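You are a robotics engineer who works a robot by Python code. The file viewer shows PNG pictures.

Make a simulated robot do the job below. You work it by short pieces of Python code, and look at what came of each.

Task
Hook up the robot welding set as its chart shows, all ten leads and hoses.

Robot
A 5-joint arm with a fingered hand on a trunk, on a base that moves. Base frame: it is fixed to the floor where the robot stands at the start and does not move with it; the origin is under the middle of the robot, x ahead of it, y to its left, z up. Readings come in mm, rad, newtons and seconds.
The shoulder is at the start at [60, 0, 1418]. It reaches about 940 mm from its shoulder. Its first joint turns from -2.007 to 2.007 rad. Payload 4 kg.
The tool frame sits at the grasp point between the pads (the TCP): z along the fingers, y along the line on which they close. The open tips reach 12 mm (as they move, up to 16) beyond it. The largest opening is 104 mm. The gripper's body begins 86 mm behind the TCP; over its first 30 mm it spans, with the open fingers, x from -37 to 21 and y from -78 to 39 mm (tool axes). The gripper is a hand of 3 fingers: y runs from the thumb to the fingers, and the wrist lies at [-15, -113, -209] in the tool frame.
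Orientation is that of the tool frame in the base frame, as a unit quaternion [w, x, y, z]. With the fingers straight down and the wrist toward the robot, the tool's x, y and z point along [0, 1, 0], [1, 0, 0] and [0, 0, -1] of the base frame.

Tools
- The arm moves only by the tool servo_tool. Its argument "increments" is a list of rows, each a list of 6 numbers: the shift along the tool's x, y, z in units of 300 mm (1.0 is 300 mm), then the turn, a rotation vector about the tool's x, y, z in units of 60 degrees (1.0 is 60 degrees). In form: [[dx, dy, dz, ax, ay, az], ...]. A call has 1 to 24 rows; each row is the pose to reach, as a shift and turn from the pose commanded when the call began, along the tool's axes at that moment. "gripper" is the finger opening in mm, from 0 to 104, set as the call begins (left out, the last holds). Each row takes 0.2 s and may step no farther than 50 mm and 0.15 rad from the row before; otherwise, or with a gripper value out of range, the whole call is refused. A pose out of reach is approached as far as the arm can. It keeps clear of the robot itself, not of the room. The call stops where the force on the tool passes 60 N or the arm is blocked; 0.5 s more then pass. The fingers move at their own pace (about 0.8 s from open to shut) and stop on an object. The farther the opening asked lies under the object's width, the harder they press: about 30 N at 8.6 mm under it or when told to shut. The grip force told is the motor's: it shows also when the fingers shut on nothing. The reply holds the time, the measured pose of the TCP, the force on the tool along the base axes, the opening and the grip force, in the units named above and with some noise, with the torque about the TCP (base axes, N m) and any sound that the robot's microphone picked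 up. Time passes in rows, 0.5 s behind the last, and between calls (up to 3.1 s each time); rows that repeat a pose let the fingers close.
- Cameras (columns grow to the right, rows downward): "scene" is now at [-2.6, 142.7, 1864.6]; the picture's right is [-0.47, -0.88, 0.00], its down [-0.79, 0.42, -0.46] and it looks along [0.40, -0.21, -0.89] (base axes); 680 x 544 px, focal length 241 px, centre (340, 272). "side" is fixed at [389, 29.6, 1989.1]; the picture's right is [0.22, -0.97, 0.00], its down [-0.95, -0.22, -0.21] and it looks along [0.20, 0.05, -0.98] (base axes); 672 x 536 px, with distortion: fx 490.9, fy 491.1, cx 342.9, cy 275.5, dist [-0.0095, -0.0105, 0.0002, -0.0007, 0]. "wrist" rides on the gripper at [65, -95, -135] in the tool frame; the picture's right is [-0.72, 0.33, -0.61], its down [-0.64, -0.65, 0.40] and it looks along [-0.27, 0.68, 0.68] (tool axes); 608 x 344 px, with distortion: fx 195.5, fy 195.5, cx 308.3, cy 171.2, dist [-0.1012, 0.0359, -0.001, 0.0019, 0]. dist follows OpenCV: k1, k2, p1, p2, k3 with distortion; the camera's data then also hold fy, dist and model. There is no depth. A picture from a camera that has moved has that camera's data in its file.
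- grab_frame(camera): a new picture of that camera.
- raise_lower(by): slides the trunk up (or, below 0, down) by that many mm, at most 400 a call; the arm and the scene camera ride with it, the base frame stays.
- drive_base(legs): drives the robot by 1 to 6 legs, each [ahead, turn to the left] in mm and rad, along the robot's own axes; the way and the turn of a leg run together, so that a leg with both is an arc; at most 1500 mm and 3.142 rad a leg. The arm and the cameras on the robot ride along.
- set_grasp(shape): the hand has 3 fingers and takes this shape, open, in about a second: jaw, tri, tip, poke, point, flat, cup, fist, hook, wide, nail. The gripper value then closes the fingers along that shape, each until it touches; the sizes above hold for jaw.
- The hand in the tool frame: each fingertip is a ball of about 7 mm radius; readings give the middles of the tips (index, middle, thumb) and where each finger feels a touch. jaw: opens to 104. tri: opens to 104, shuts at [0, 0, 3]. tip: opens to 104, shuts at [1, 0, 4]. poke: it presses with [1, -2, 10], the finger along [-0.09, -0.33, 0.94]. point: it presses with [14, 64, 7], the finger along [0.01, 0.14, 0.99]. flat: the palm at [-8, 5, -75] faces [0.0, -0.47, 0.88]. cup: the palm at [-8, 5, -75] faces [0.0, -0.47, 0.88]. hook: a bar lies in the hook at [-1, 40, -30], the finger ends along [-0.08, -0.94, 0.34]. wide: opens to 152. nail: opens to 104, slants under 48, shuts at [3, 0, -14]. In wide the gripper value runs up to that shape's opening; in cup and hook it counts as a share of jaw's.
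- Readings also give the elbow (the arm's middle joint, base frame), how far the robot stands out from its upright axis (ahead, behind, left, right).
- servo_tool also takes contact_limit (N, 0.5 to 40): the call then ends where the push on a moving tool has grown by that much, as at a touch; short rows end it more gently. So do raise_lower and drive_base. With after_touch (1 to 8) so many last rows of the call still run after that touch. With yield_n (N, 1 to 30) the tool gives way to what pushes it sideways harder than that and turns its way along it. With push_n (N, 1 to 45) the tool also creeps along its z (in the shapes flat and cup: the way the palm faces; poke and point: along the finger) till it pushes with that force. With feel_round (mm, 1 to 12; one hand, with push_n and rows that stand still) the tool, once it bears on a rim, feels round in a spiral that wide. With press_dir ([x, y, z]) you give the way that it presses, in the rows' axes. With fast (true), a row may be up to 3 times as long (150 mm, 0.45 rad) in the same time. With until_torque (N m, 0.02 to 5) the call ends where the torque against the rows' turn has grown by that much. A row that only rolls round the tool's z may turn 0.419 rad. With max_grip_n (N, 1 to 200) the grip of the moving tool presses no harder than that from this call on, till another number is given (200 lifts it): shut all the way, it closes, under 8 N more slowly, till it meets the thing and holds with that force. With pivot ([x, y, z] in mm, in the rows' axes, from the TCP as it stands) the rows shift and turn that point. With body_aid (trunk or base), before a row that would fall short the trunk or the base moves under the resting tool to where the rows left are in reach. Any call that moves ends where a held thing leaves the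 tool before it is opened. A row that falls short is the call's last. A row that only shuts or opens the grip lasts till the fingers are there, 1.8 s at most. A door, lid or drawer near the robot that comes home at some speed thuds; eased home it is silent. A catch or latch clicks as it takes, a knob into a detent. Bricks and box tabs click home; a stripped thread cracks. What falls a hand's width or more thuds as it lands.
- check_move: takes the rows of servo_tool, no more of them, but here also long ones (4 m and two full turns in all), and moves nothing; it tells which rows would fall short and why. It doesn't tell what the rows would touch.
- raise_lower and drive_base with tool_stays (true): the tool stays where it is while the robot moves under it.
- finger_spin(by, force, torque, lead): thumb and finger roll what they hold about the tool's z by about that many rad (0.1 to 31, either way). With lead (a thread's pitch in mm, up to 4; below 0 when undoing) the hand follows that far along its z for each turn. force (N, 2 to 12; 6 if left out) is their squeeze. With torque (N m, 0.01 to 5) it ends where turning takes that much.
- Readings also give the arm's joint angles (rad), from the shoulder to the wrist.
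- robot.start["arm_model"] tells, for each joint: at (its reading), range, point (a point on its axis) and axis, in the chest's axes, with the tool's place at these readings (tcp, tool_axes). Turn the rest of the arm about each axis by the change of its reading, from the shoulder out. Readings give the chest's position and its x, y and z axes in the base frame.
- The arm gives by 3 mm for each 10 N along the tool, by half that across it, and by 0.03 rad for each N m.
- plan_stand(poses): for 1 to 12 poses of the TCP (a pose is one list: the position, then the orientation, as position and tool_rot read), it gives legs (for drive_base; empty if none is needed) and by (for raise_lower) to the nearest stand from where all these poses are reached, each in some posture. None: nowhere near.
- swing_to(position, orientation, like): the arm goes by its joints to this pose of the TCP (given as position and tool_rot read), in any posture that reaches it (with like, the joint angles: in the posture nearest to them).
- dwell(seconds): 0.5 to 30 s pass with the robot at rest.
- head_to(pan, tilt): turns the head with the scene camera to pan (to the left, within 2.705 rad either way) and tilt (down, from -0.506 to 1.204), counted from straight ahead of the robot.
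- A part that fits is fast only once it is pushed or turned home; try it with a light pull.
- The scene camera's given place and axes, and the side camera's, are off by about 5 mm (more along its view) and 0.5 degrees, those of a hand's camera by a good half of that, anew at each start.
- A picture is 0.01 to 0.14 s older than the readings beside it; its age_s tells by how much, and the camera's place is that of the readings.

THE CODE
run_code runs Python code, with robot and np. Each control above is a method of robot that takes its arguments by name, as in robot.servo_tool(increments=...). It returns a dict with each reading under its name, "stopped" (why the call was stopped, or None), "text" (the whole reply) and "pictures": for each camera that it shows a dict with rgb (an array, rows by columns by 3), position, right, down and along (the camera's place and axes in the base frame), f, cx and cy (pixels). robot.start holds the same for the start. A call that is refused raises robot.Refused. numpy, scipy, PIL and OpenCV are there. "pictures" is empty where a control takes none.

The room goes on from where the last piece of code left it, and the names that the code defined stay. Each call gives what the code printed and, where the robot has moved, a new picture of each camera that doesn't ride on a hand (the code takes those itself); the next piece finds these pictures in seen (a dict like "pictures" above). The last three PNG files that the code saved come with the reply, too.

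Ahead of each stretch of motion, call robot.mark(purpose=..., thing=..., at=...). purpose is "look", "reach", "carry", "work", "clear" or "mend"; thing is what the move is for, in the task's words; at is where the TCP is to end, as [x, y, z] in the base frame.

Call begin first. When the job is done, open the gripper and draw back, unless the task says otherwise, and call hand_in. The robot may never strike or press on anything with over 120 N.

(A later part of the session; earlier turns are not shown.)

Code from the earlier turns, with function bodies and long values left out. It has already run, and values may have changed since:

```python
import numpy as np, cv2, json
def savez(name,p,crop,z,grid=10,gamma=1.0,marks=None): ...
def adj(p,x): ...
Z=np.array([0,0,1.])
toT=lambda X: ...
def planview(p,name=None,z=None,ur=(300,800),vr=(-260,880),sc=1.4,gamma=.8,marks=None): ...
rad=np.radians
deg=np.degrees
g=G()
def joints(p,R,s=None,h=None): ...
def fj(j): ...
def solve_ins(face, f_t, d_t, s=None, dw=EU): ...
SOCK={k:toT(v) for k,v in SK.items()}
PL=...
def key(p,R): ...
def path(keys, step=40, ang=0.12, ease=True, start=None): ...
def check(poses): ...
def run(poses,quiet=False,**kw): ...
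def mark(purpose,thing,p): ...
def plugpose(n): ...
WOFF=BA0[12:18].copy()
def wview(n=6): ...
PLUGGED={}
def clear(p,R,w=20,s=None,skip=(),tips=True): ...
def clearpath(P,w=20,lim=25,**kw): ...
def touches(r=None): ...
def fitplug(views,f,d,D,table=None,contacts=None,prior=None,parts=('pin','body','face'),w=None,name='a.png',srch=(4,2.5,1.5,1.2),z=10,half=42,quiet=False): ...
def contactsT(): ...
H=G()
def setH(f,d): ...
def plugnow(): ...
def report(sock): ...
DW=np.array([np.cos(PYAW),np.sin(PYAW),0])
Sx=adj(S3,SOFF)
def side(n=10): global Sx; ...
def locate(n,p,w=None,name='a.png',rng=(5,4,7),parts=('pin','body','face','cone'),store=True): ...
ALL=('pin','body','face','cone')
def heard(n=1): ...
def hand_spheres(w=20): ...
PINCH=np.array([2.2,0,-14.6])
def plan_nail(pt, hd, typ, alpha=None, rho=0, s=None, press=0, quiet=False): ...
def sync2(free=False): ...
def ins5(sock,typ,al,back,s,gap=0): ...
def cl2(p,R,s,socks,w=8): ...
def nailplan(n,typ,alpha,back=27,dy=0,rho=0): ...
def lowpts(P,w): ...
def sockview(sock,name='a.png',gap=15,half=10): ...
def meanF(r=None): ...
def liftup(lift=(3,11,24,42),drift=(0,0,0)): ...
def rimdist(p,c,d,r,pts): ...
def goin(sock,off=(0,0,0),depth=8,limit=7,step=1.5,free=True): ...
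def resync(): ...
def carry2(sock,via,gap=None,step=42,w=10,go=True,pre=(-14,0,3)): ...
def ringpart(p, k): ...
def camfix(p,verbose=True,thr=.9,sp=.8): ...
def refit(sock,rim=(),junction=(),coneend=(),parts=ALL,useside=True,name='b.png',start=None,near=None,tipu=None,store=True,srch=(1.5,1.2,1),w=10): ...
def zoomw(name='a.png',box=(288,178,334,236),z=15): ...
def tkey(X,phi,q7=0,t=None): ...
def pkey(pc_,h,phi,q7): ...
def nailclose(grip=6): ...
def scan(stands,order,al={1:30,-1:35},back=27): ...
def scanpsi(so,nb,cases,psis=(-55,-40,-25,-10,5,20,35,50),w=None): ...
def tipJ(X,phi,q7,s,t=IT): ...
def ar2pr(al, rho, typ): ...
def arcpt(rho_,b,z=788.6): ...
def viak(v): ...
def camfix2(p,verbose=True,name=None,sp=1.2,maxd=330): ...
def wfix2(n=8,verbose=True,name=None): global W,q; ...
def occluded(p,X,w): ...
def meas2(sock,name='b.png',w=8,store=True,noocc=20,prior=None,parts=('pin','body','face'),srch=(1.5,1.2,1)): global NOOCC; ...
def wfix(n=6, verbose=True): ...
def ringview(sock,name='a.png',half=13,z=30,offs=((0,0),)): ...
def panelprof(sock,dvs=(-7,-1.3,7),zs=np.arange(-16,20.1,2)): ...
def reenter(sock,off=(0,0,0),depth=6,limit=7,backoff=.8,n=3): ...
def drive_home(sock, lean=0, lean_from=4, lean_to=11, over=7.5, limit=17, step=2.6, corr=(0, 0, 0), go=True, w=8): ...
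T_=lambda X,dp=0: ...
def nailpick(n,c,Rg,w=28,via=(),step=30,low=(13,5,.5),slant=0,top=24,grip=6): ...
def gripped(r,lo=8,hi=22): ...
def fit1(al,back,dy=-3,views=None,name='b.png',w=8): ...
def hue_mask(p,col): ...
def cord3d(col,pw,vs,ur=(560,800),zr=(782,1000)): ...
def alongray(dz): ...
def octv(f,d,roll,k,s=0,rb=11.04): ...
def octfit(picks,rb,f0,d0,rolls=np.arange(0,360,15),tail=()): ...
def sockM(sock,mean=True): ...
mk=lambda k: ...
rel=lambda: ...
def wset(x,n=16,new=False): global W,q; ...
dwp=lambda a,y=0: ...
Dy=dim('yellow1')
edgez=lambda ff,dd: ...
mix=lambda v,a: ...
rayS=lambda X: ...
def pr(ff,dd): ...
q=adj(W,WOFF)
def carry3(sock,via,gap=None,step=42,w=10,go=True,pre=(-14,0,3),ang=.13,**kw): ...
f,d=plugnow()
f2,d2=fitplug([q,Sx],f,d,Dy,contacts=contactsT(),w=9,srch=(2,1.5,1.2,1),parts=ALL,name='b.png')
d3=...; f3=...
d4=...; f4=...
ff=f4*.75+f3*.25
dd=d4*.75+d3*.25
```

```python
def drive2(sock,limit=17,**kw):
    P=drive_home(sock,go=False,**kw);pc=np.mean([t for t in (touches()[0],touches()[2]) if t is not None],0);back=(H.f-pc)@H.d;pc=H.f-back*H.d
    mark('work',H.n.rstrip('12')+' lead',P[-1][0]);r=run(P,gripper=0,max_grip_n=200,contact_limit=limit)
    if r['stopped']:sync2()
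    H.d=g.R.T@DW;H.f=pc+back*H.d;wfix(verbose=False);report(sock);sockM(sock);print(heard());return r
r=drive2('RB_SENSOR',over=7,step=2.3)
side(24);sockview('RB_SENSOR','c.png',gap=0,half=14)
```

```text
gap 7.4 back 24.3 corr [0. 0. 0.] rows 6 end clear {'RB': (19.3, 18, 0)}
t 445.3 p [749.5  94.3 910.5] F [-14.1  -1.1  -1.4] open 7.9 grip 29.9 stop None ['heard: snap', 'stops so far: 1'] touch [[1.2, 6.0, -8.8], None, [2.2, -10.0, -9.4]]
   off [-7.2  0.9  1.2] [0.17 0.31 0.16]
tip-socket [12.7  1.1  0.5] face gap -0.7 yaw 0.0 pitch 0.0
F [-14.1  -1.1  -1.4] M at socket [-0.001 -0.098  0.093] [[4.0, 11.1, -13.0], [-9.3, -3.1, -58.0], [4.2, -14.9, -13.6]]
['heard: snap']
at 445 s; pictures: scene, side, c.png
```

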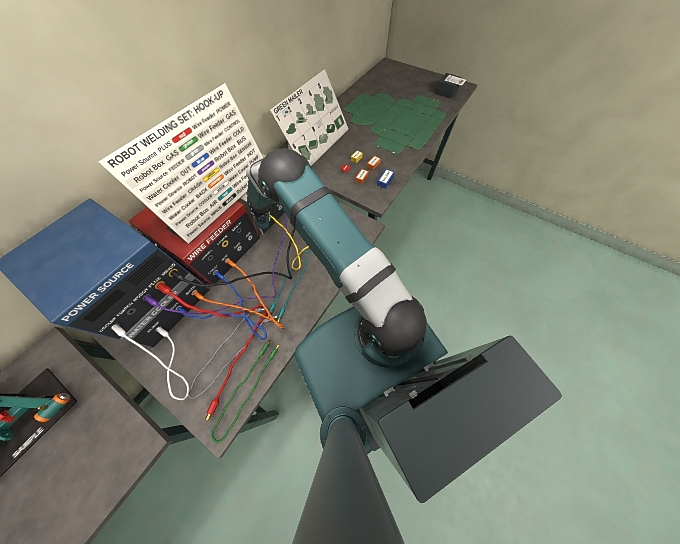

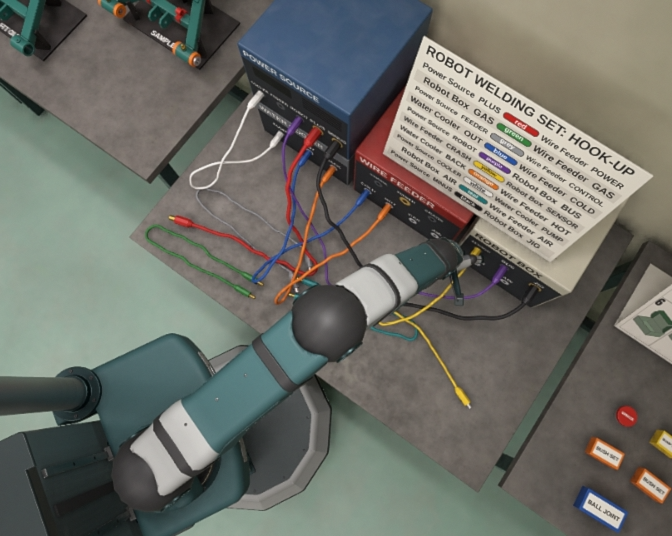

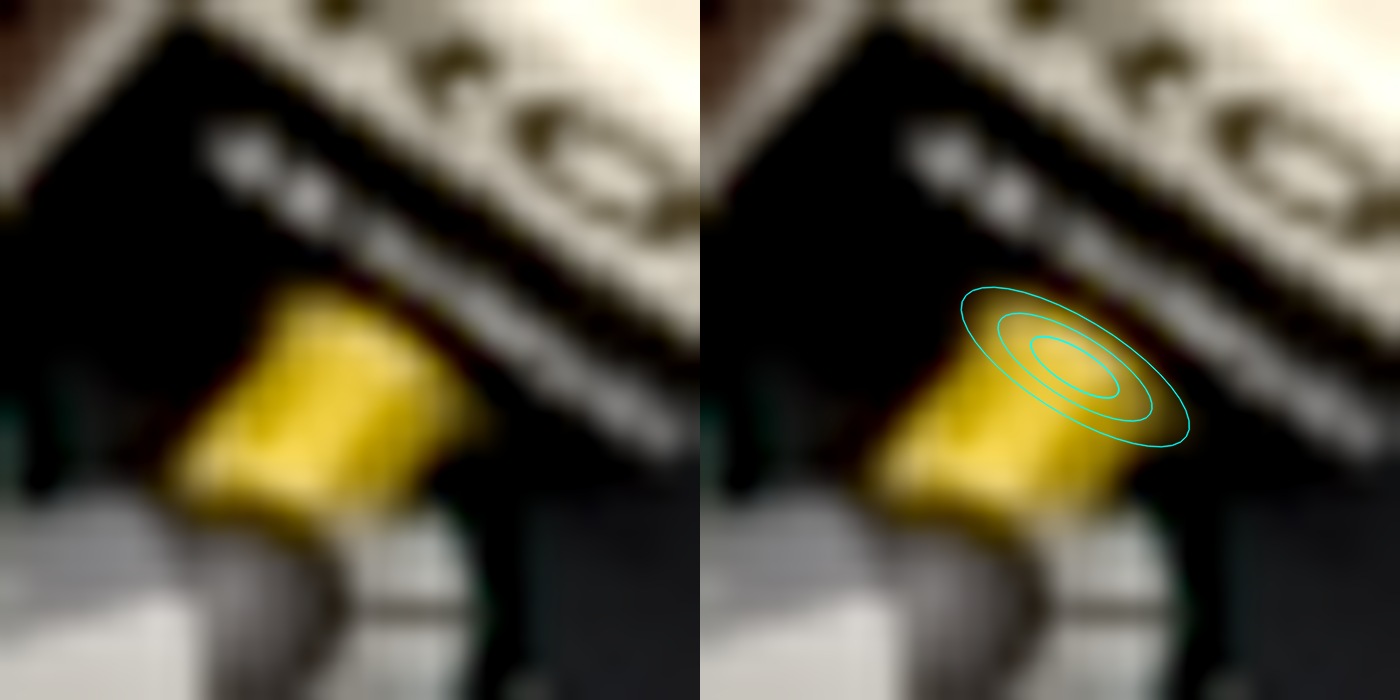

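```python
PLUGGED['RB_SENSOR']='yellow1'
PL['teal2']=(448,396,104);PL['teal1']=(491,404,102);PL['yellow2']=(480,-94,-112)
for al in (0,6,12,20,30):
    c,Rg=nailplan('teal2',1,al,back=27)
for so in ('WF_AIR','RB_AIR'):
  for sv in (328,150,0):
    s=np.array([94,sv,1240.]);o=[]
    for al,gap in ((24,16),(28,16),(30,6),(34,0),(42,0)):
        p_,R_=ins5(so,1,al,32,s,gap);box,out,j=cl2(p_,R_,s,['RB_BUS','RB_JIG','RB_SENSOR','RB_GAS','WF_GAS'],9)
        k=min(out,key=lambda k:out[k][0]);k2=min(out,key=lambda k:out[k][1]);o.append('a%d g%d: %d%s soft %d%s box %d'%(al,gap,out[k][0],k[3],out[k2][1],k2[3],box))
    print(so,sv,' | '.join(o))
scanpsi('WF_CRASH',['WF_POWER'],[(-1,40,27),(-1,50,27)])
scanpsi('PS_FEEDER',['PS_COOLER','PS_ROBOT'],[(-1,40,29),(-1,52,29),(1,25,31),(1,35,31)])
scanpsi('WF_CONTROL',['WF_POWER','PS_MINUS'],[(-1,40,29),(-1,52,29),(1,25,31),(1,35,31)])
```

```text
alpha 0.0 turn -10.0 D358 r249 radial4 j1 33 j2 1.20 j4 2.28 j6 -0.98 roll-0 pitch53 TCP [454.7 367.6 773.7]
alpha 6.0 turn -18.6 D357 r245 radial3 j1 32 j2 1.21 j4 2.28 j6 -1.00 roll10 pitch53 TCP [454.5 369.1 773.9]
alpha 12.0 turn -26.7 D355 r237 radial3 j1 31 j2 1.23 j4 2.29 j6 -1.05 roll19 pitch51 TCP [454.7 370.7 774.1]
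alpha 20.0 turn -36.2 D354 r224 radial2 j1 31 j2 1.27 j4 2.29 j6 -1.15 roll31 pitch49 TCP [455.6 372.5 774.6]
alpha 30.0 turn -45.7 D356 r205 radial2 j1 31 j2 1.35 j4 2.29 j6 -1.30 roll44 pitch44 TCP [457.4 374.4 775.3]
WF_AIR 328 a24 g16: 31G soft 31S box 19 | a28 g16: 31G soft 33S box 29 | a30 g6: 30G soft 35S box 24 | a34 g0: 30G soft 36G box 24 | a42 g0: 30G soft 36G box 24
WF_AIR 150 a24 g16: 34G soft 30S box 19 | a28 g16: 35G soft 31S box 29 | a30 g6: 34G soft 34S box 24 | a34 g0: 34G soft 36S box 24 | a42 g0: 36G soft 40S box 24
WF_AIR 0 a24 g16: 37G soft 28S box 18 | a28 g16: 38G soft 29S box 28 | a30 g6: 37G soft 31S box 23 | a34 g0: 38G soft 33S box 24 | a42 g0: 41G soft 33S box 22
RB_AIR 328 a24 g16: 9B soft -7J box 19 | a28 g16: 12B soft -6J box 29 | a30 g6: 6B soft -2J box 24 | a34 g0: 4B soft -5B box 23 | a42 g0: 11B soft -13B box 23
RB_AIR 150 a24 g16: 12B soft -12J box 19 | a28 g16: 14B soft -10J box 29 | a30 g6: 9B soft -7J box 24 | a34 g0: 7B soft -3J box 23 | a42 g0: 12B soft 0B box 23
RB_AIR 0 a24 g16: 15B soft -13J box 19 | a28 g16: 18B soft -12J box 29 | a30 g6: 13B soft -9J box 24 | a34 g0: 12B soft -7J box 23 | a42 g0: 17B soft -4J box 23
WF_CRASH with ['WF_POWER']  psi (-55, -40, -25, -10, 5, 20, 35, 50)
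  -1 a40 b27   0P/18   -3P/18   -5P/18    0P/18    7P/18   10P/18   11P/18   25P/18 
  -1 a50 b27    -      12P/18!   8P/18    5P/18    9P/18   14P/18   14P/18     -    
PS_FEEDER with ['PS_COOLER', 'PS_ROBOT']  psi (-55, -40, -25, -10, 5, 20, 35, 50)
  -1 a40 b29   6C/21    0C/21  -11C/21   -9C/21   -3C/21   -4C/21   -1C/21    2R/21 
  -1 a52 b29    -      13C/21!   5C/21   -2C/21   -2C/21    2C/21    2C/21     -    
  +1 a25 b31   5C/ 7   -3R/14  -11R/18  -12R/19  -12R/18  -12R/15  -10R/11   -5R/ 4 
  +1 a35 b31  -4C/23    2R/23   -8R/23   -8R/23   -6R/23   -3R/23    1R/23    7R/23!
WF_CONTROL with ['WF_POWER', 'PS_MINUS']  psi (-55, -40, -25, -10, 5, 20, 35, 50)
  -1 a40 b29  27M/21   16M/21   31M/21   43P/21   37P/21   32P/21   27P/21   17P/21 
  -1 a52 b29    -      34M/21!  39M/21   46P/21   39P/21   32P/21   24P/21     -    
  +1 a25 b31  23P/ 4    9P/18    6P/23    2P/23    0P/23   -3P/23   -6P/23   -6P/23 
  +1 a35 b31  13M/23   14P/23    7P/23    5P/23    4P/23    3P/23    3P/23    8P/23!
at 445 s; pictures: none, as the robot has not moved
```

```python
def leave(sock,via,kend,w=32,out=26,up=(-18,0,26),step=44,thing=None,at=None,ang=.14,go=True):
    PLUGGED[sock]=H.n;kc=key(g.cp,g.cR);k0=kc.copy();df=g.p-g.cp;k0[:3]=g.cp+df*[1,.5,.5]-DW*.8;zt=g.cR[:,2]
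    mix=lambda v:np.r_[v[:3],kc[3:]*(1-v[3])+kend[3:]*v[3]+[rad(v[4]) if len(v)>4 else 0,0]]
    ks=[k0+np.r_[-zt*out,0,0],k0+np.r_[-zt*(out+10)+np.array(up),0,0]]+[mix(v) for v in via]+[kend]
    P=[mk(k0)]*2+path(ks,step=step,start=k0,ang=ang);cw=clearpath(P[4:],w,12);nch=int(np.ceil((len(P)-1)/24));ck=check(P[:int(np.ceil((len(P)-1)/nch))+1]);J=[joints(*x) for x in P]
    ok=all(310<j['D']<695 and abs(j['q7'])<2.95 and abs(j['j6'])<1.9 and j['j1']<rad(76) for j in J)
    print(len(P),cw,ok,'D %d..%d'%(min(j['D'] for j in J),max(j['D'] for j in J)),ck[:22] if ck.startswith('every') else ck[:300])
    if go and ok and ck.startswith('every') and all(v[0]>1 for k,v in cw.items() if k!=sock):
        mark('clear',H.n.rstrip('12')+' lead',P[5][0]);run([mk((kc+k0)/2),mk(k0)],quiet=True)
        if thing:mark('reach',thing,kend[:3] if at is None else at)
        run(P[1:],gripper=w);return True
    print('NOT RUN');return False
c,Rg=nailplan('teal2',1,6,back=27);kg=key(c,Rg)
if leave('RB_SENSOR',[(620,190,985,.35),(500,330,900,.85)],kg+np.r_[Z*52,0,0],w=28,thing='teal hose',at=c):
    H.n='teal2';wfix();side(16);savez('b.png',q,(0,0,608,344),2,grid=20)
    f,d=locate('teal2',q,w=28,name='a.png',rng=(6,5,7))
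```

```text
alpha 6.0 turn -18.6 D357 r245 radial3 j1 32 j2 1.21 j4 2.28 j6 -1.00 roll10 pitch53 TCP [454.5 369.1 773.9]
23 {} True D 316..577 every row is in reach

t 445.9 p [749.3  94.4 910.4] F [ 0.1 -1.7 -3.3] open 7.3 grip 30.0 stop None ['stops so far: 1'] touch [[0.5, 5.2, -8.8], None, [2.1, -10.1, -9.0]]
t 451.8 p [453.5 368.  827.4] F [ 0.  -0.1 -0.3] open 28.4 grip 0.0 stop None ['stops so far: 1'] touch [None, None, None]
   off [-1.  -1.2  1.5] [-0.12  0.04 -0.05]
camfix rings 1 (0 part) labels 5 [ 0.22 -0.25 -0.41] sd [0.43 0.45 0.61] max res 0.8
face [450.9 397.8 787. ] heading 107.0 pitch -0.1 rb 7.4 n [68] rms 0.55 sd [0.2 0.2 0.2 0.4 0.5 0.1]
at 452 s; pictures: scene, side, b.png, a.png
```

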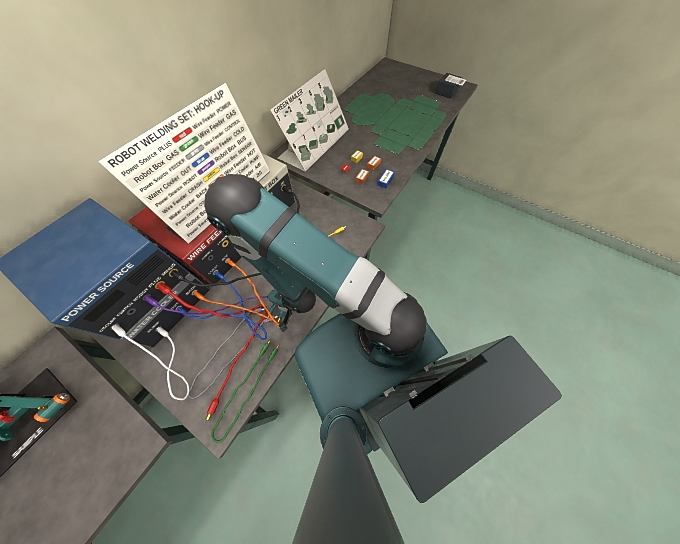

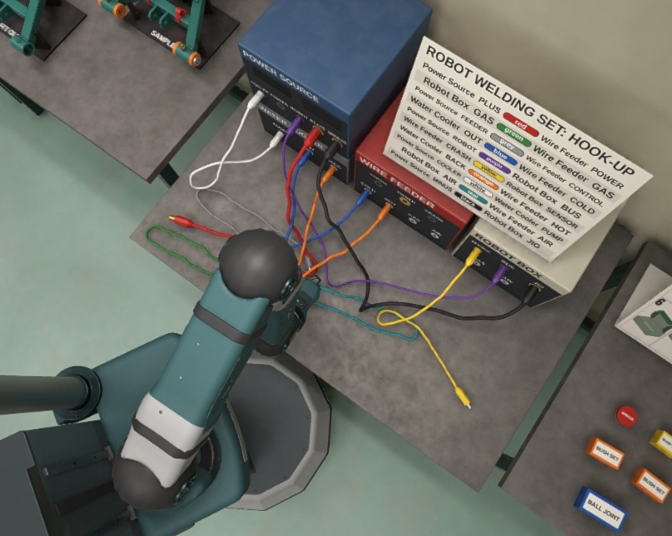

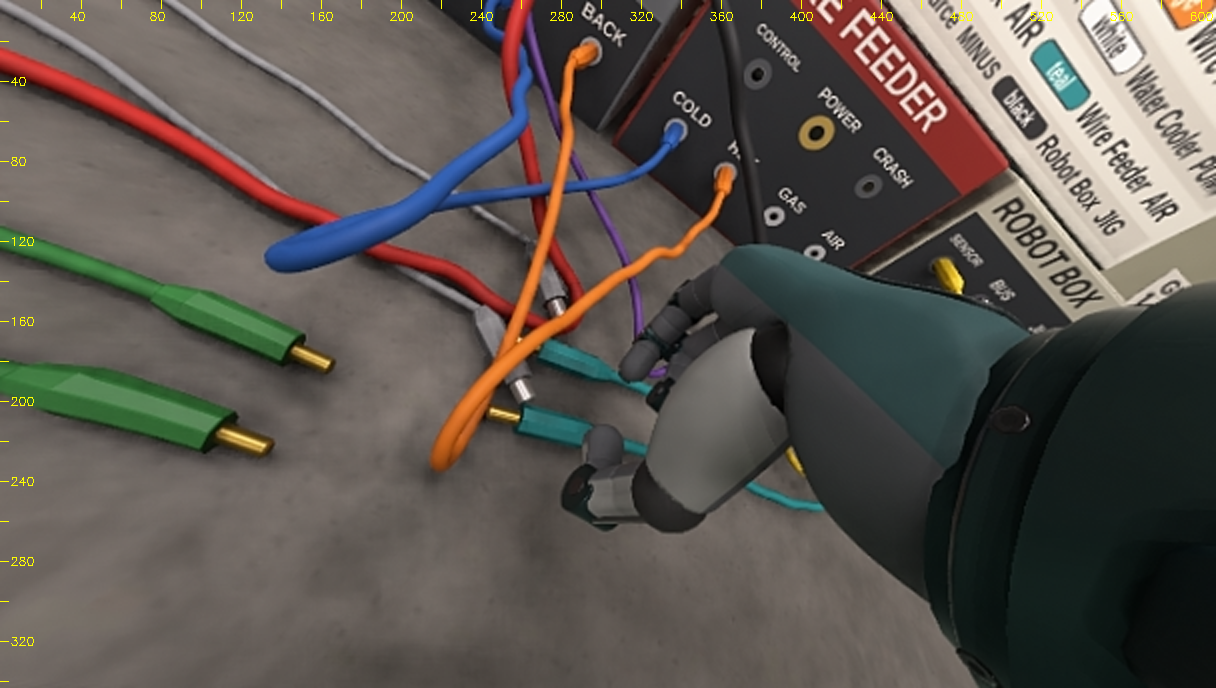

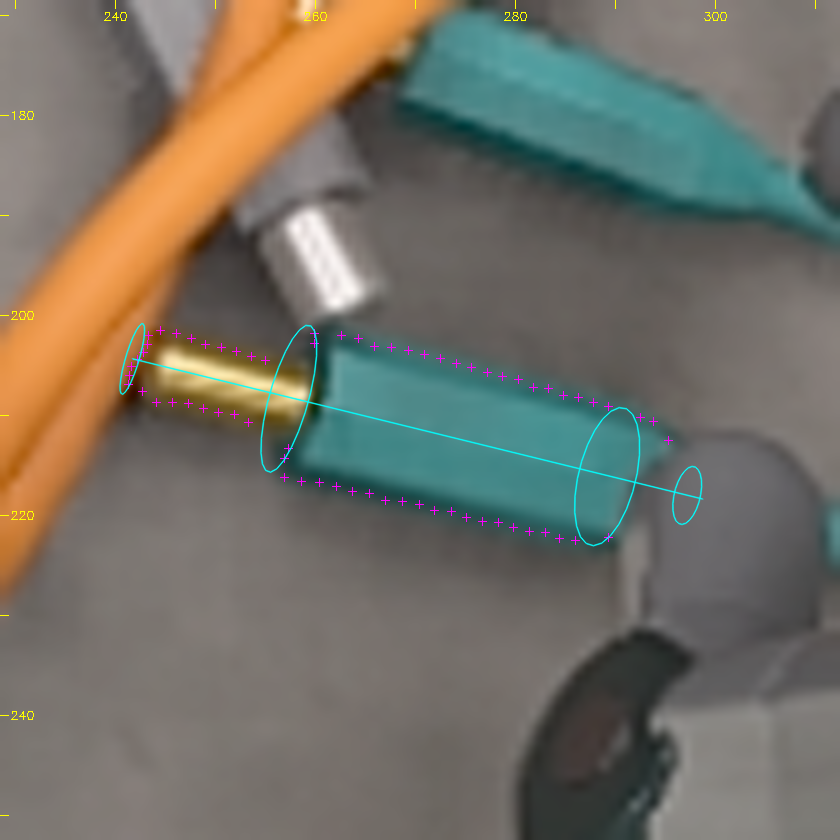

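```python
PL['teal2']=(451.3,396.6,107);locate('teal1',q,w=28,name=None,rng=(6,5,7));sync2(True)
c,Rg=nailplan('teal2',1,3,back=27,dy=-1.5)
f1_,d1_,_=plugpose('teal1');S_=hand_spheres(26);C_=c+S_[:,:3]@Rg.T;t_=np.clip((f1_-C_)@d1_,0,40);print('to teal1',(np.linalg.norm(C_-(f1_-t_[:,None]*d1_),axis=1)-S_[:,3]-7.3).min().round(1),'low',lowpts([(c,Rg)],26))
r=nailpick('teal2',c,Rg,w=26,grip=7)
W=wview(8);q=adj(W,WOFF);savez('a.png',q,(230,150,350,250),8,grid=10,gamma=.8)
```

```text
face [496.7 402.  787. ] heading 102.0 pitch -0.0 rb 7.1 n [59] rms 0.62 sd [0.3 0.2 0.2 0.6 0.5 0.1]
alpha 3.0 turn -17.2 D360 r252 radial4 j1 32 j2 1.19 j4 2.27 j6 -0.97 roll5 pitch53 TCP [459.2 369.3 773.8]
to teal1 -1.6 low [1]
t 453.1 p [457.5 368.6 774. ] F [ 0.4  0.3 -0.3] open 26.2 grip 0.1 stop None ['stops so far: 1'] touch [None, None, None]
  at table F [ 0.4  0.3 -0.3] z 774.0 plan 773.8 [None, None, None]
t 453.9 p [456.6 368.8 774.2] F [0.3 0.2 2.6] open 26.1 grip 0.1 stop None ['mean force: [-0.28, -0.47, 1.61]', 'stops so far: 1'] touch [[5.7, 16.8, -7.3], None, None]
  pressed F [-0.1 -0.5  1.6] z 774.2 [array([ 5.7, 16.8, -7.3]), None, None]
t 455.2 p [456.8 368.4 772.3] F [ 0.8 -1.   1.5] open 12.5 grip 7.4 stop None ['mean force: [0.51, -0.12, 2.69]', 'stops so far: 1'] touch [[3.5, 10.3, -12.5], None, [4.1, -8.2, -16.0]]
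at 455 s; pictures: scene, side, a.png
```

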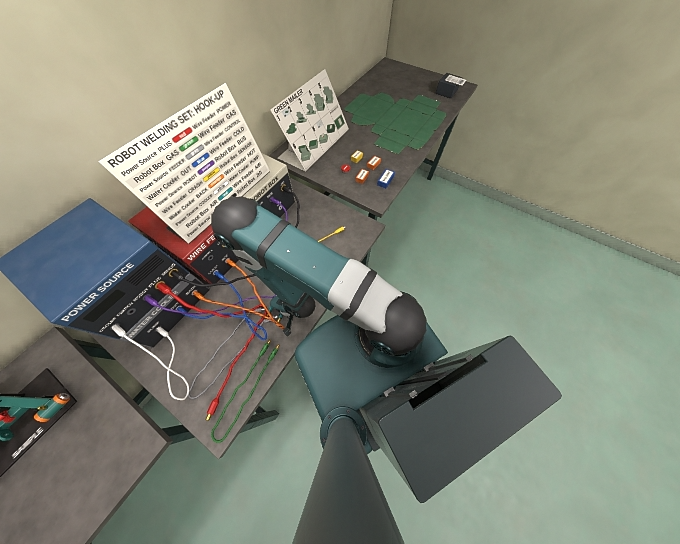

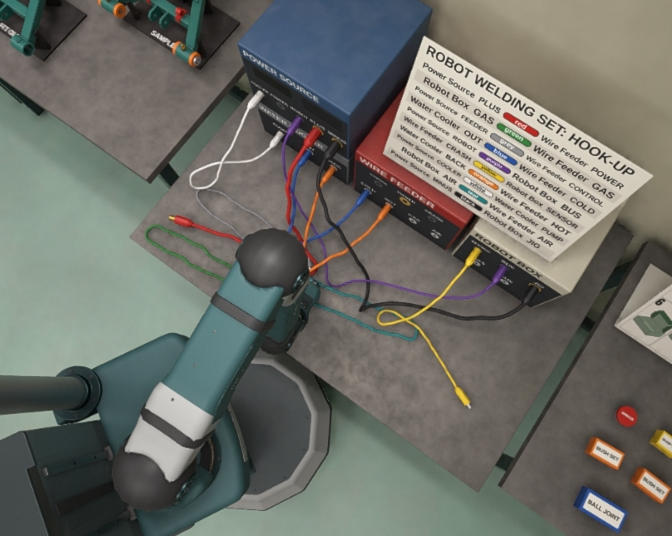

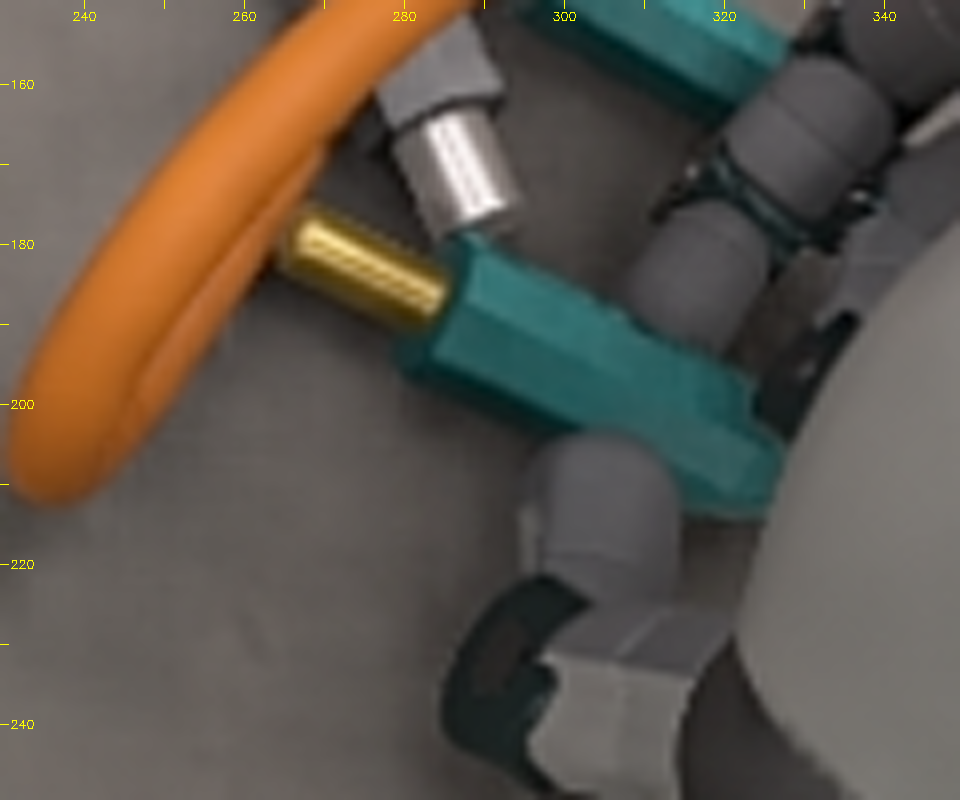

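```python
def leanpath(pt1,typ,al0,al1,n=6,dz=-.8):
    pt0=(g.cp+g.cR@PINCH)[:2];P=[];x=g.cR[:,0]*typ;hd=np.arctan2(x[1],x[0])
    for i in range(1,n+1):
        a=i/n;a=a*a*(3-2*a)*.5+a*.5;c_,R_=plan_nail(pt0+(np.array(pt1)-pt0)*a,hd,typ,al0+(al1-al0)*a,0,quiet=True);x=R_[:,0]*typ;hd=np.arctan2(x[1],x[0]);P.append((c_+Z*dz,R_))
    print('end heading %.0f'%deg(hd),check(P)[:22],lowpts(P,10));return P
P=leanpath((462,336),1,3,31,n=7)
mark('carry','teal hose',P[-1][0]);r=run(P,gripper=0,max_grip_n=8);print(r['fingertips'])
W=wview(8);q=adj(W,WOFF);q['tp']=W['tp'];savez('a.png',q,(230,150,350,250),8,grid=10,gamma=.8)
```

```text
end heading 52 every row is in reach
 [0, 0, 0, 0, 0, 0, 0]
t 457.1 p [464.6 340.7 774. ] F [-0.2  1.5  3.3] open 10.1 grip 8.2 stop None ['stops so far: 1'] touch [[2.3, 7.4, -14.0], None, [3.2, -9.8, -14.2]]
   off [-0.9  0.3 -0.6] [-0.14  0.11 -0.1 ]
[[1.4, 11.9, -13.5], [-9.2, -3.1, -59.3], [3.3, -14.3, -15.2]]
at 457 s; pictures: scene, side, a.png
```

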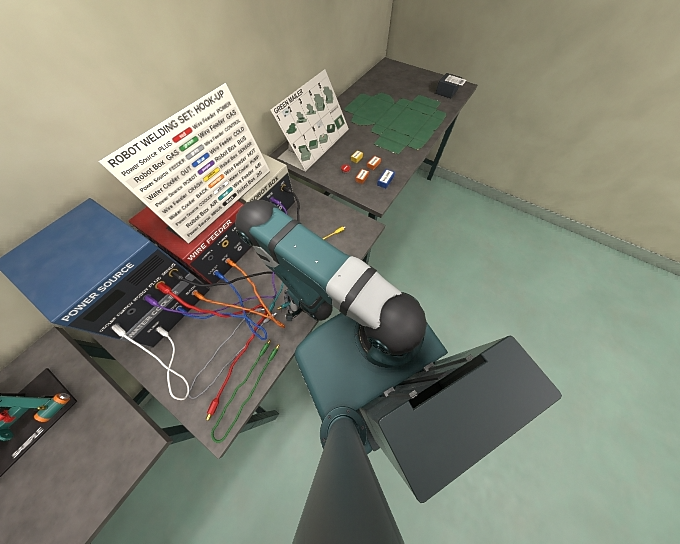

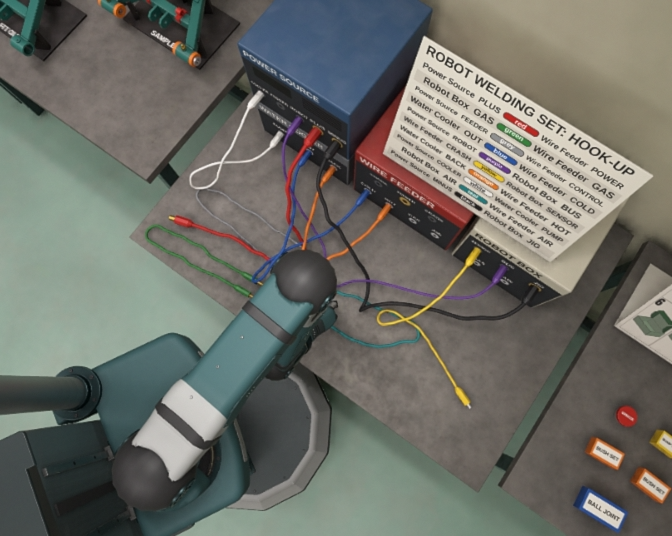

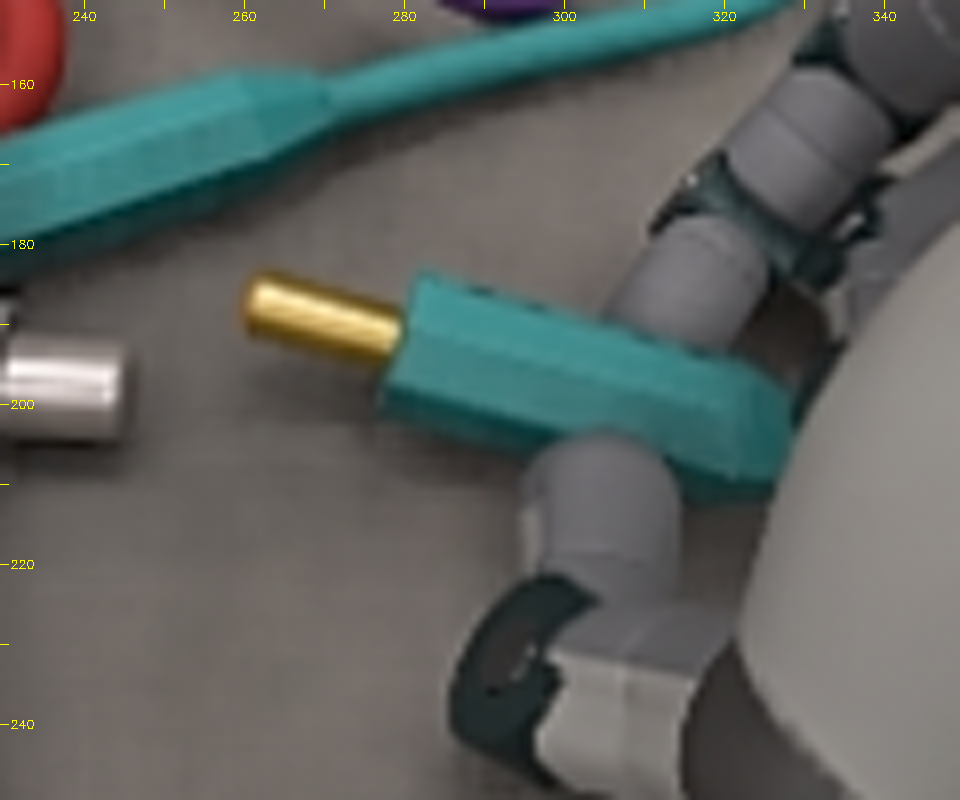

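```python
r=liftup(lift=(3,11,24,42),drift=(6,-8,0))
wfix();side(16);fit1(24,30,name='a.png');savez('b.png',q,(230,150,350,250),8,grid=10,gamma=.8)
planview(Sx,'c.png',ur=(320,800),vr=(-200,520),sc=1.7)
```

```text
t 458.8 p [470.1 333.  814.9] F [-0.3  0.6 -0.2] open 8.4 grip 30.0 stop None ['stops so far: 1'] touch [[3.0, 5.4, -15.0], None, [2.5, -8.1, -15.5]]
   off [-1.4  0.5 -1.6] [-0.16  0.1   0.22]
[[3.9, 9.7, -14.2], [-9.2, -3.1, -59.3], [2.2, -13.0, -15.8]]
camfix rings 3 (0 part) labels 3 [ 0.36 -0.   -0.32] sd [0.41 0.37 0.35] max res 0.9
face [480.3 351.4 831.7] heading 55.9 pitch 2.6 rb 7.7 n [57] rms 0.74 sd [0.7 0.3 1.  1.5 2.  0.1]
in hand [26.6 -3.5 -3.3] [ 0.878 -0.082  0.471] alpha 28.1 back 26.7
at 459 s; pictures: scene, side, a.png, b.png, c.png
```

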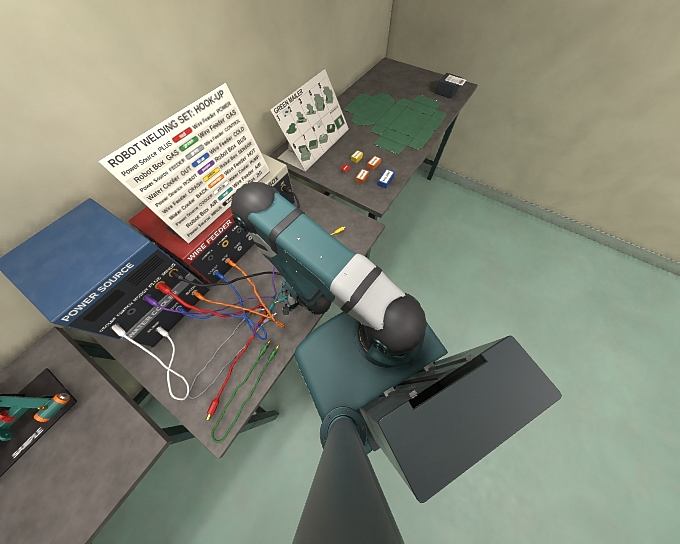

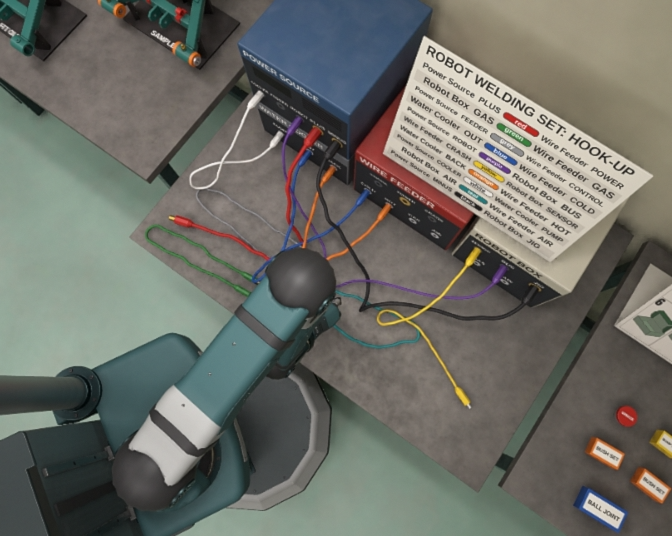

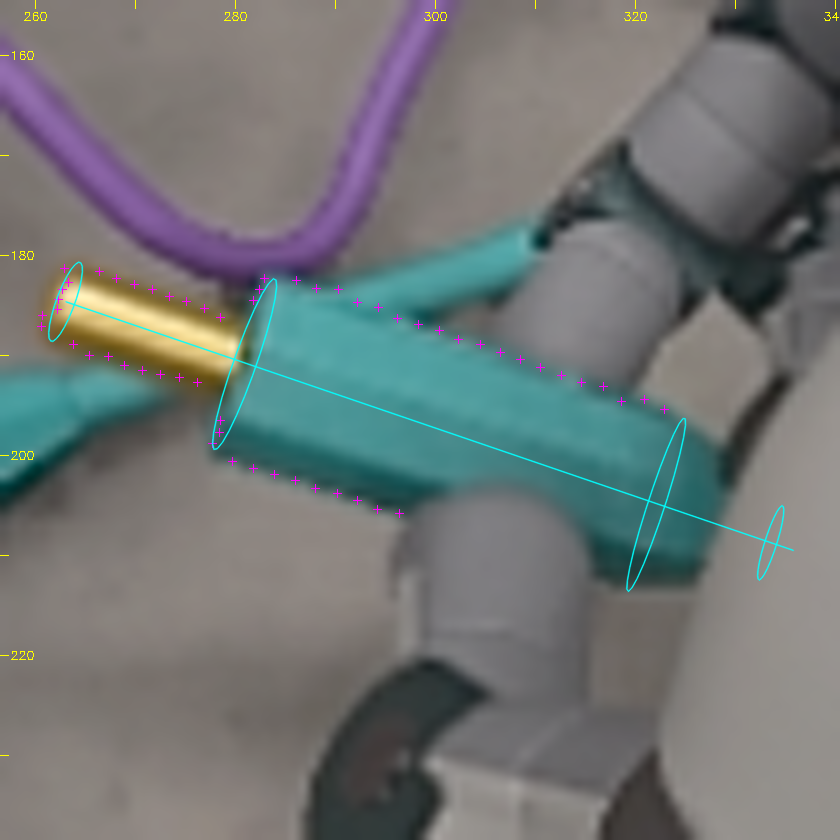

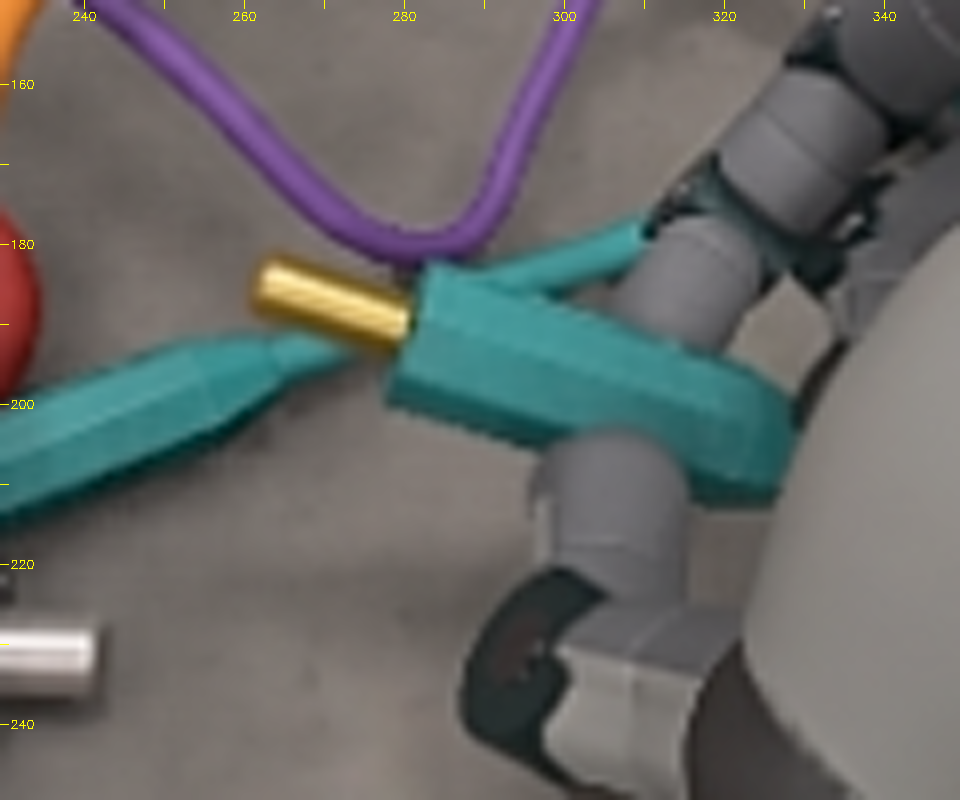

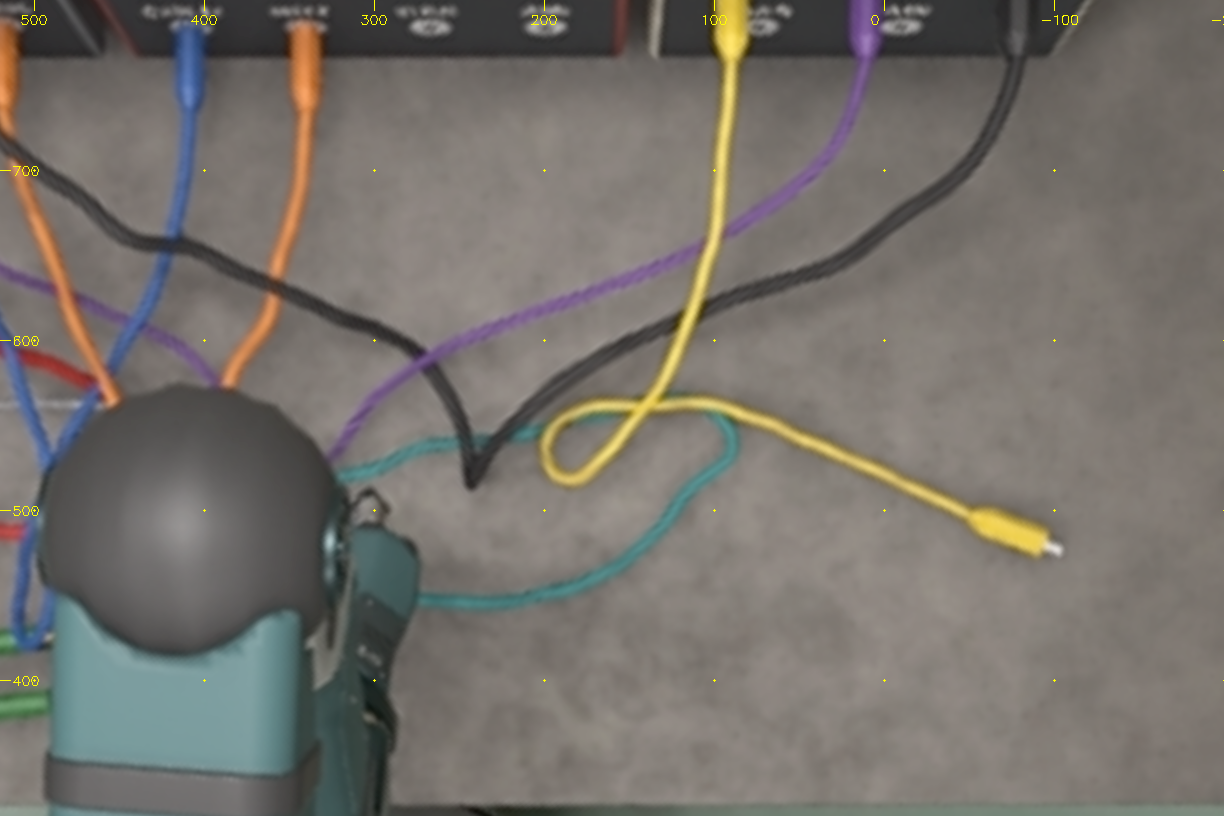

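```python
pc=np.mean(touches()[::2],0);back=(H.f-pc)@H.d;pc=H.f-back*H.d
for al,gap in ((25,24),(28,24),(25,16),(28,16),(28,10),(33,10),(33,5),(38,5),(36,0),(42,0),(46,0)):
    d_t=np.array([np.cos(rad(al)),-.07,np.sin(rad(al))]);d_t/=np.linalg.norm(d_t)
    p_,R_=solve_ins(SOCK['RB_AIR']-DW*gap,pc+back*d_t,d_t,None,DW);box,out,j=cl2(p_,R_,g.s,['RB_BUS','RB_JIG','RB_SENSOR'],9)
    print(al,gap,int(box),out,fj(j),'cam',(p_+R_@[65,-95,-135]).round(0),clear(p_,R_,9)['RB_BUS'][1])
```

```text
25 24 17 {'RB_BUS': (10, 0), 'RB_JIG': (21, -7), 'RB_SENSOR': (65, 66)} D649 r617 radial-30 j1 -2 j2 1.39 j4 0.98 j6 0.43 roll77 pitch70 cam [729.  10. 997.] 22
28 24 24 {'RB_BUS': (12, -1), 'RB_JIG': (26, -5), 'RB_SENSOR': (65, 64)} D640 r607 radial-30 j1 -2 j2 1.37 j4 1.04 j6 0.34 roll79 pitch67 cam [722.  12. 997.] 22
25 16 9 {'RB_BUS': (4, 0), 'RB_JIG': (15, -5), 'RB_SENSOR': (63, 66)} D655 r624 radial-30 j1 -1 j2 1.41 j4 0.92 j6 0.46 roll77 pitch70 cam [737.  10. 997.] 22
28 16 17 {'RB_BUS': (5, 0), 'RB_JIG': (19, -3), 'RB_SENSOR': (62, 64)} D647 r614 radial-30 j1 -1 j2 1.39 j4 0.99 j6 0.37 roll79 pitch67 cam [730.  12. 997.] 22
28 10 11 {'RB_BUS': (1, 0), 'RB_JIG': (14, -3), 'RB_SENSOR': (61, 65)} D652 r619 radial-30 j1 -1 j2 1.41 j4 0.95 j6 0.39 roll79 pitch67 cam [736.  12. 997.] 22
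33 10 23 {'RB_BUS': (4, -4), 'RB_JIG': (21, 1), 'RB_SENSOR': (60, 61)} D640 r603 radial-30 j1 -1 j2 1.38 j4 1.04 j6 0.25 roll82 pitch63 cam [724.  15. 997.] 22
33 5 18 {'RB_BUS': (1, -5), 'RB_JIG': (17, 2), 'RB_SENSOR': (59, 61)} D644 r608 radial-29 j1 -1 j2 1.39 j4 1.01 j6 0.27 roll82 pitch63 cam [729.  15. 997.] 22
38 5 22 {'RB_BUS': (4, -10), 'RB_JIG': (24, 5), 'RB_SENSOR': (59, 56)} D633 r593 radial-29 j1 -1 j2 1.38 j4 1.09 j6 0.14 roll85 pitch59 cam [718.  18. 996.] 22
36 0 16 {'RB_BUS': (0, -9), 'RB_JIG': (18, 4), 'RB_SENSOR': (58, 58)} D642 r603 radial-29 j1 -1 j2 1.39 j4 1.03 j6 0.21 roll84 pitch61 cam [727.  16. 996.] 22
42 0 17 {'RB_BUS': (4, -14), 'RB_JIG': (26, 8), 'RB_SENSOR': (58, 51)} D630 r586 radial-29 j1 -1 j2 1.38 j4 1.11 j6 0.05 roll88 pitch56 cam [714.  19. 994.] 22
46 0 17 {'RB_BUS': (7, -18), 'RB_JIG': (31, 11), 'RB_SENSOR': (57, 46)} D624 r576 radial-29 j1 -1 j2 1.38 j4 1.15 j6 -0.04 roll90 pitch53 cam [705.  21. 992.] 22
at 459 s; pictures: none, as the robot has not moved
```

```python
H.tilt=3
if carry3('RB_AIR',via=[(485,270,895,.2),(555,130,965,.6),(635,25,955,.95),(676,-3,895,1)],gap=25,step=34,w=9,pre=(-10,0,20)):
    print(g.r['fingertips']);wfix2(12);side(24)
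    savez('a.png',q,(0,0,608,344),2,grid=20);fit1(26,27,name='b.png');report('RB_AIR')
```

```text
20 final D653 r617 radial-29 j1 -1 j2 1.42 j4 0.94 j6 0.33 roll80 pitch64 {'RB': (9.4, 33, 0), 'RB_JIG': (8.7, 25, 0), 'RB_BUS': (-1.8, 22, 0)} way {} D 291..631 False every row is in reach

NOT RUN
at 459 s; pictures: scene, side
```

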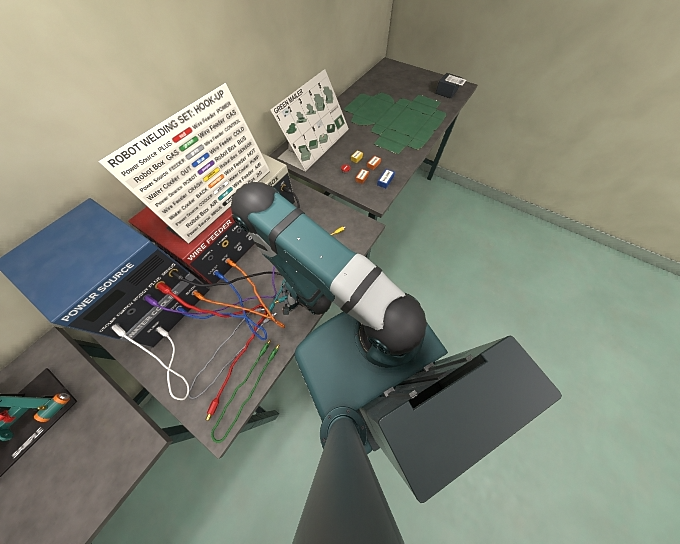

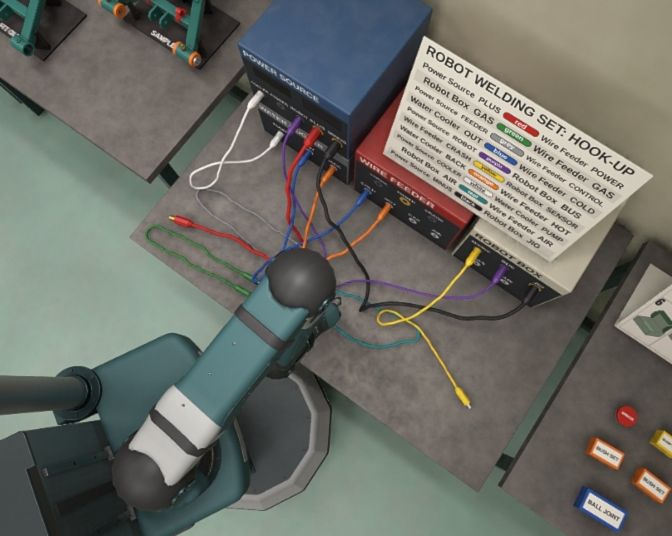

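```python
if carry3('RB_AIR',via=[(495,265,880,.3,5),(560,130,960,.65,2),(635,25,955,.95),(676,-3,895,1)],gap=25,step=34,w=9,pre=(-10,0,20)):
    print(g.r['fingertips']);wfix2(12);side(24)
    savez('a.png',q,(0,0,608,344),2,grid=20);fit1(26,27,name='b.png');report('RB_AIR')
```

```text
19 final D653 r617 radial-29 j1 -1 j2 1.42 j4 0.94 j6 0.33 roll80 pitch64 {'RB': (9.4, 33, 0), 'RB_JIG': (8.7, 25, 0), 'RB_BUS': (-1.8, 22, 0)} way {} D 316..631 True every row is in reach

t 463.0 p [718.    5.  818.4] F [-4.5 -0.   2.4] open 8.8 grip 30.1 stop None ['stops so far: 1'] touch [[3.2, 5.8, -15.1], None, [2.5, -8.7, -15.5]]
   off [-3.2  1.5  0.3] [ 0.15  0.09 -0.15]
[[4.0, 9.8, -15.5], [-9.2, -3.1, -59.3], [2.2, -13.0, -15.8]]
camfix2 pts 198 [ 0.12 -0.93  1.16] sd [0.13 0.09 0.08] rms px 0.23 bias -0.24
face [739.5  -3.3 830.9] heading -2.8 pitch -1.6 rb 7.7 n [56] rms 0.78 sd [0.2 0.2 1.  0.4 1.8 0.1]
in hand [26.  -1.4 -2.2] [ 0.858 -0.003  0.514] alpha 30.9 back 26.6
tip-socket [-12.1  -1.8  -3.7] face gap 28.0 yaw -2.8 pitch -1.6
at 463 s; pictures: scene, side, a.png, b.png
```

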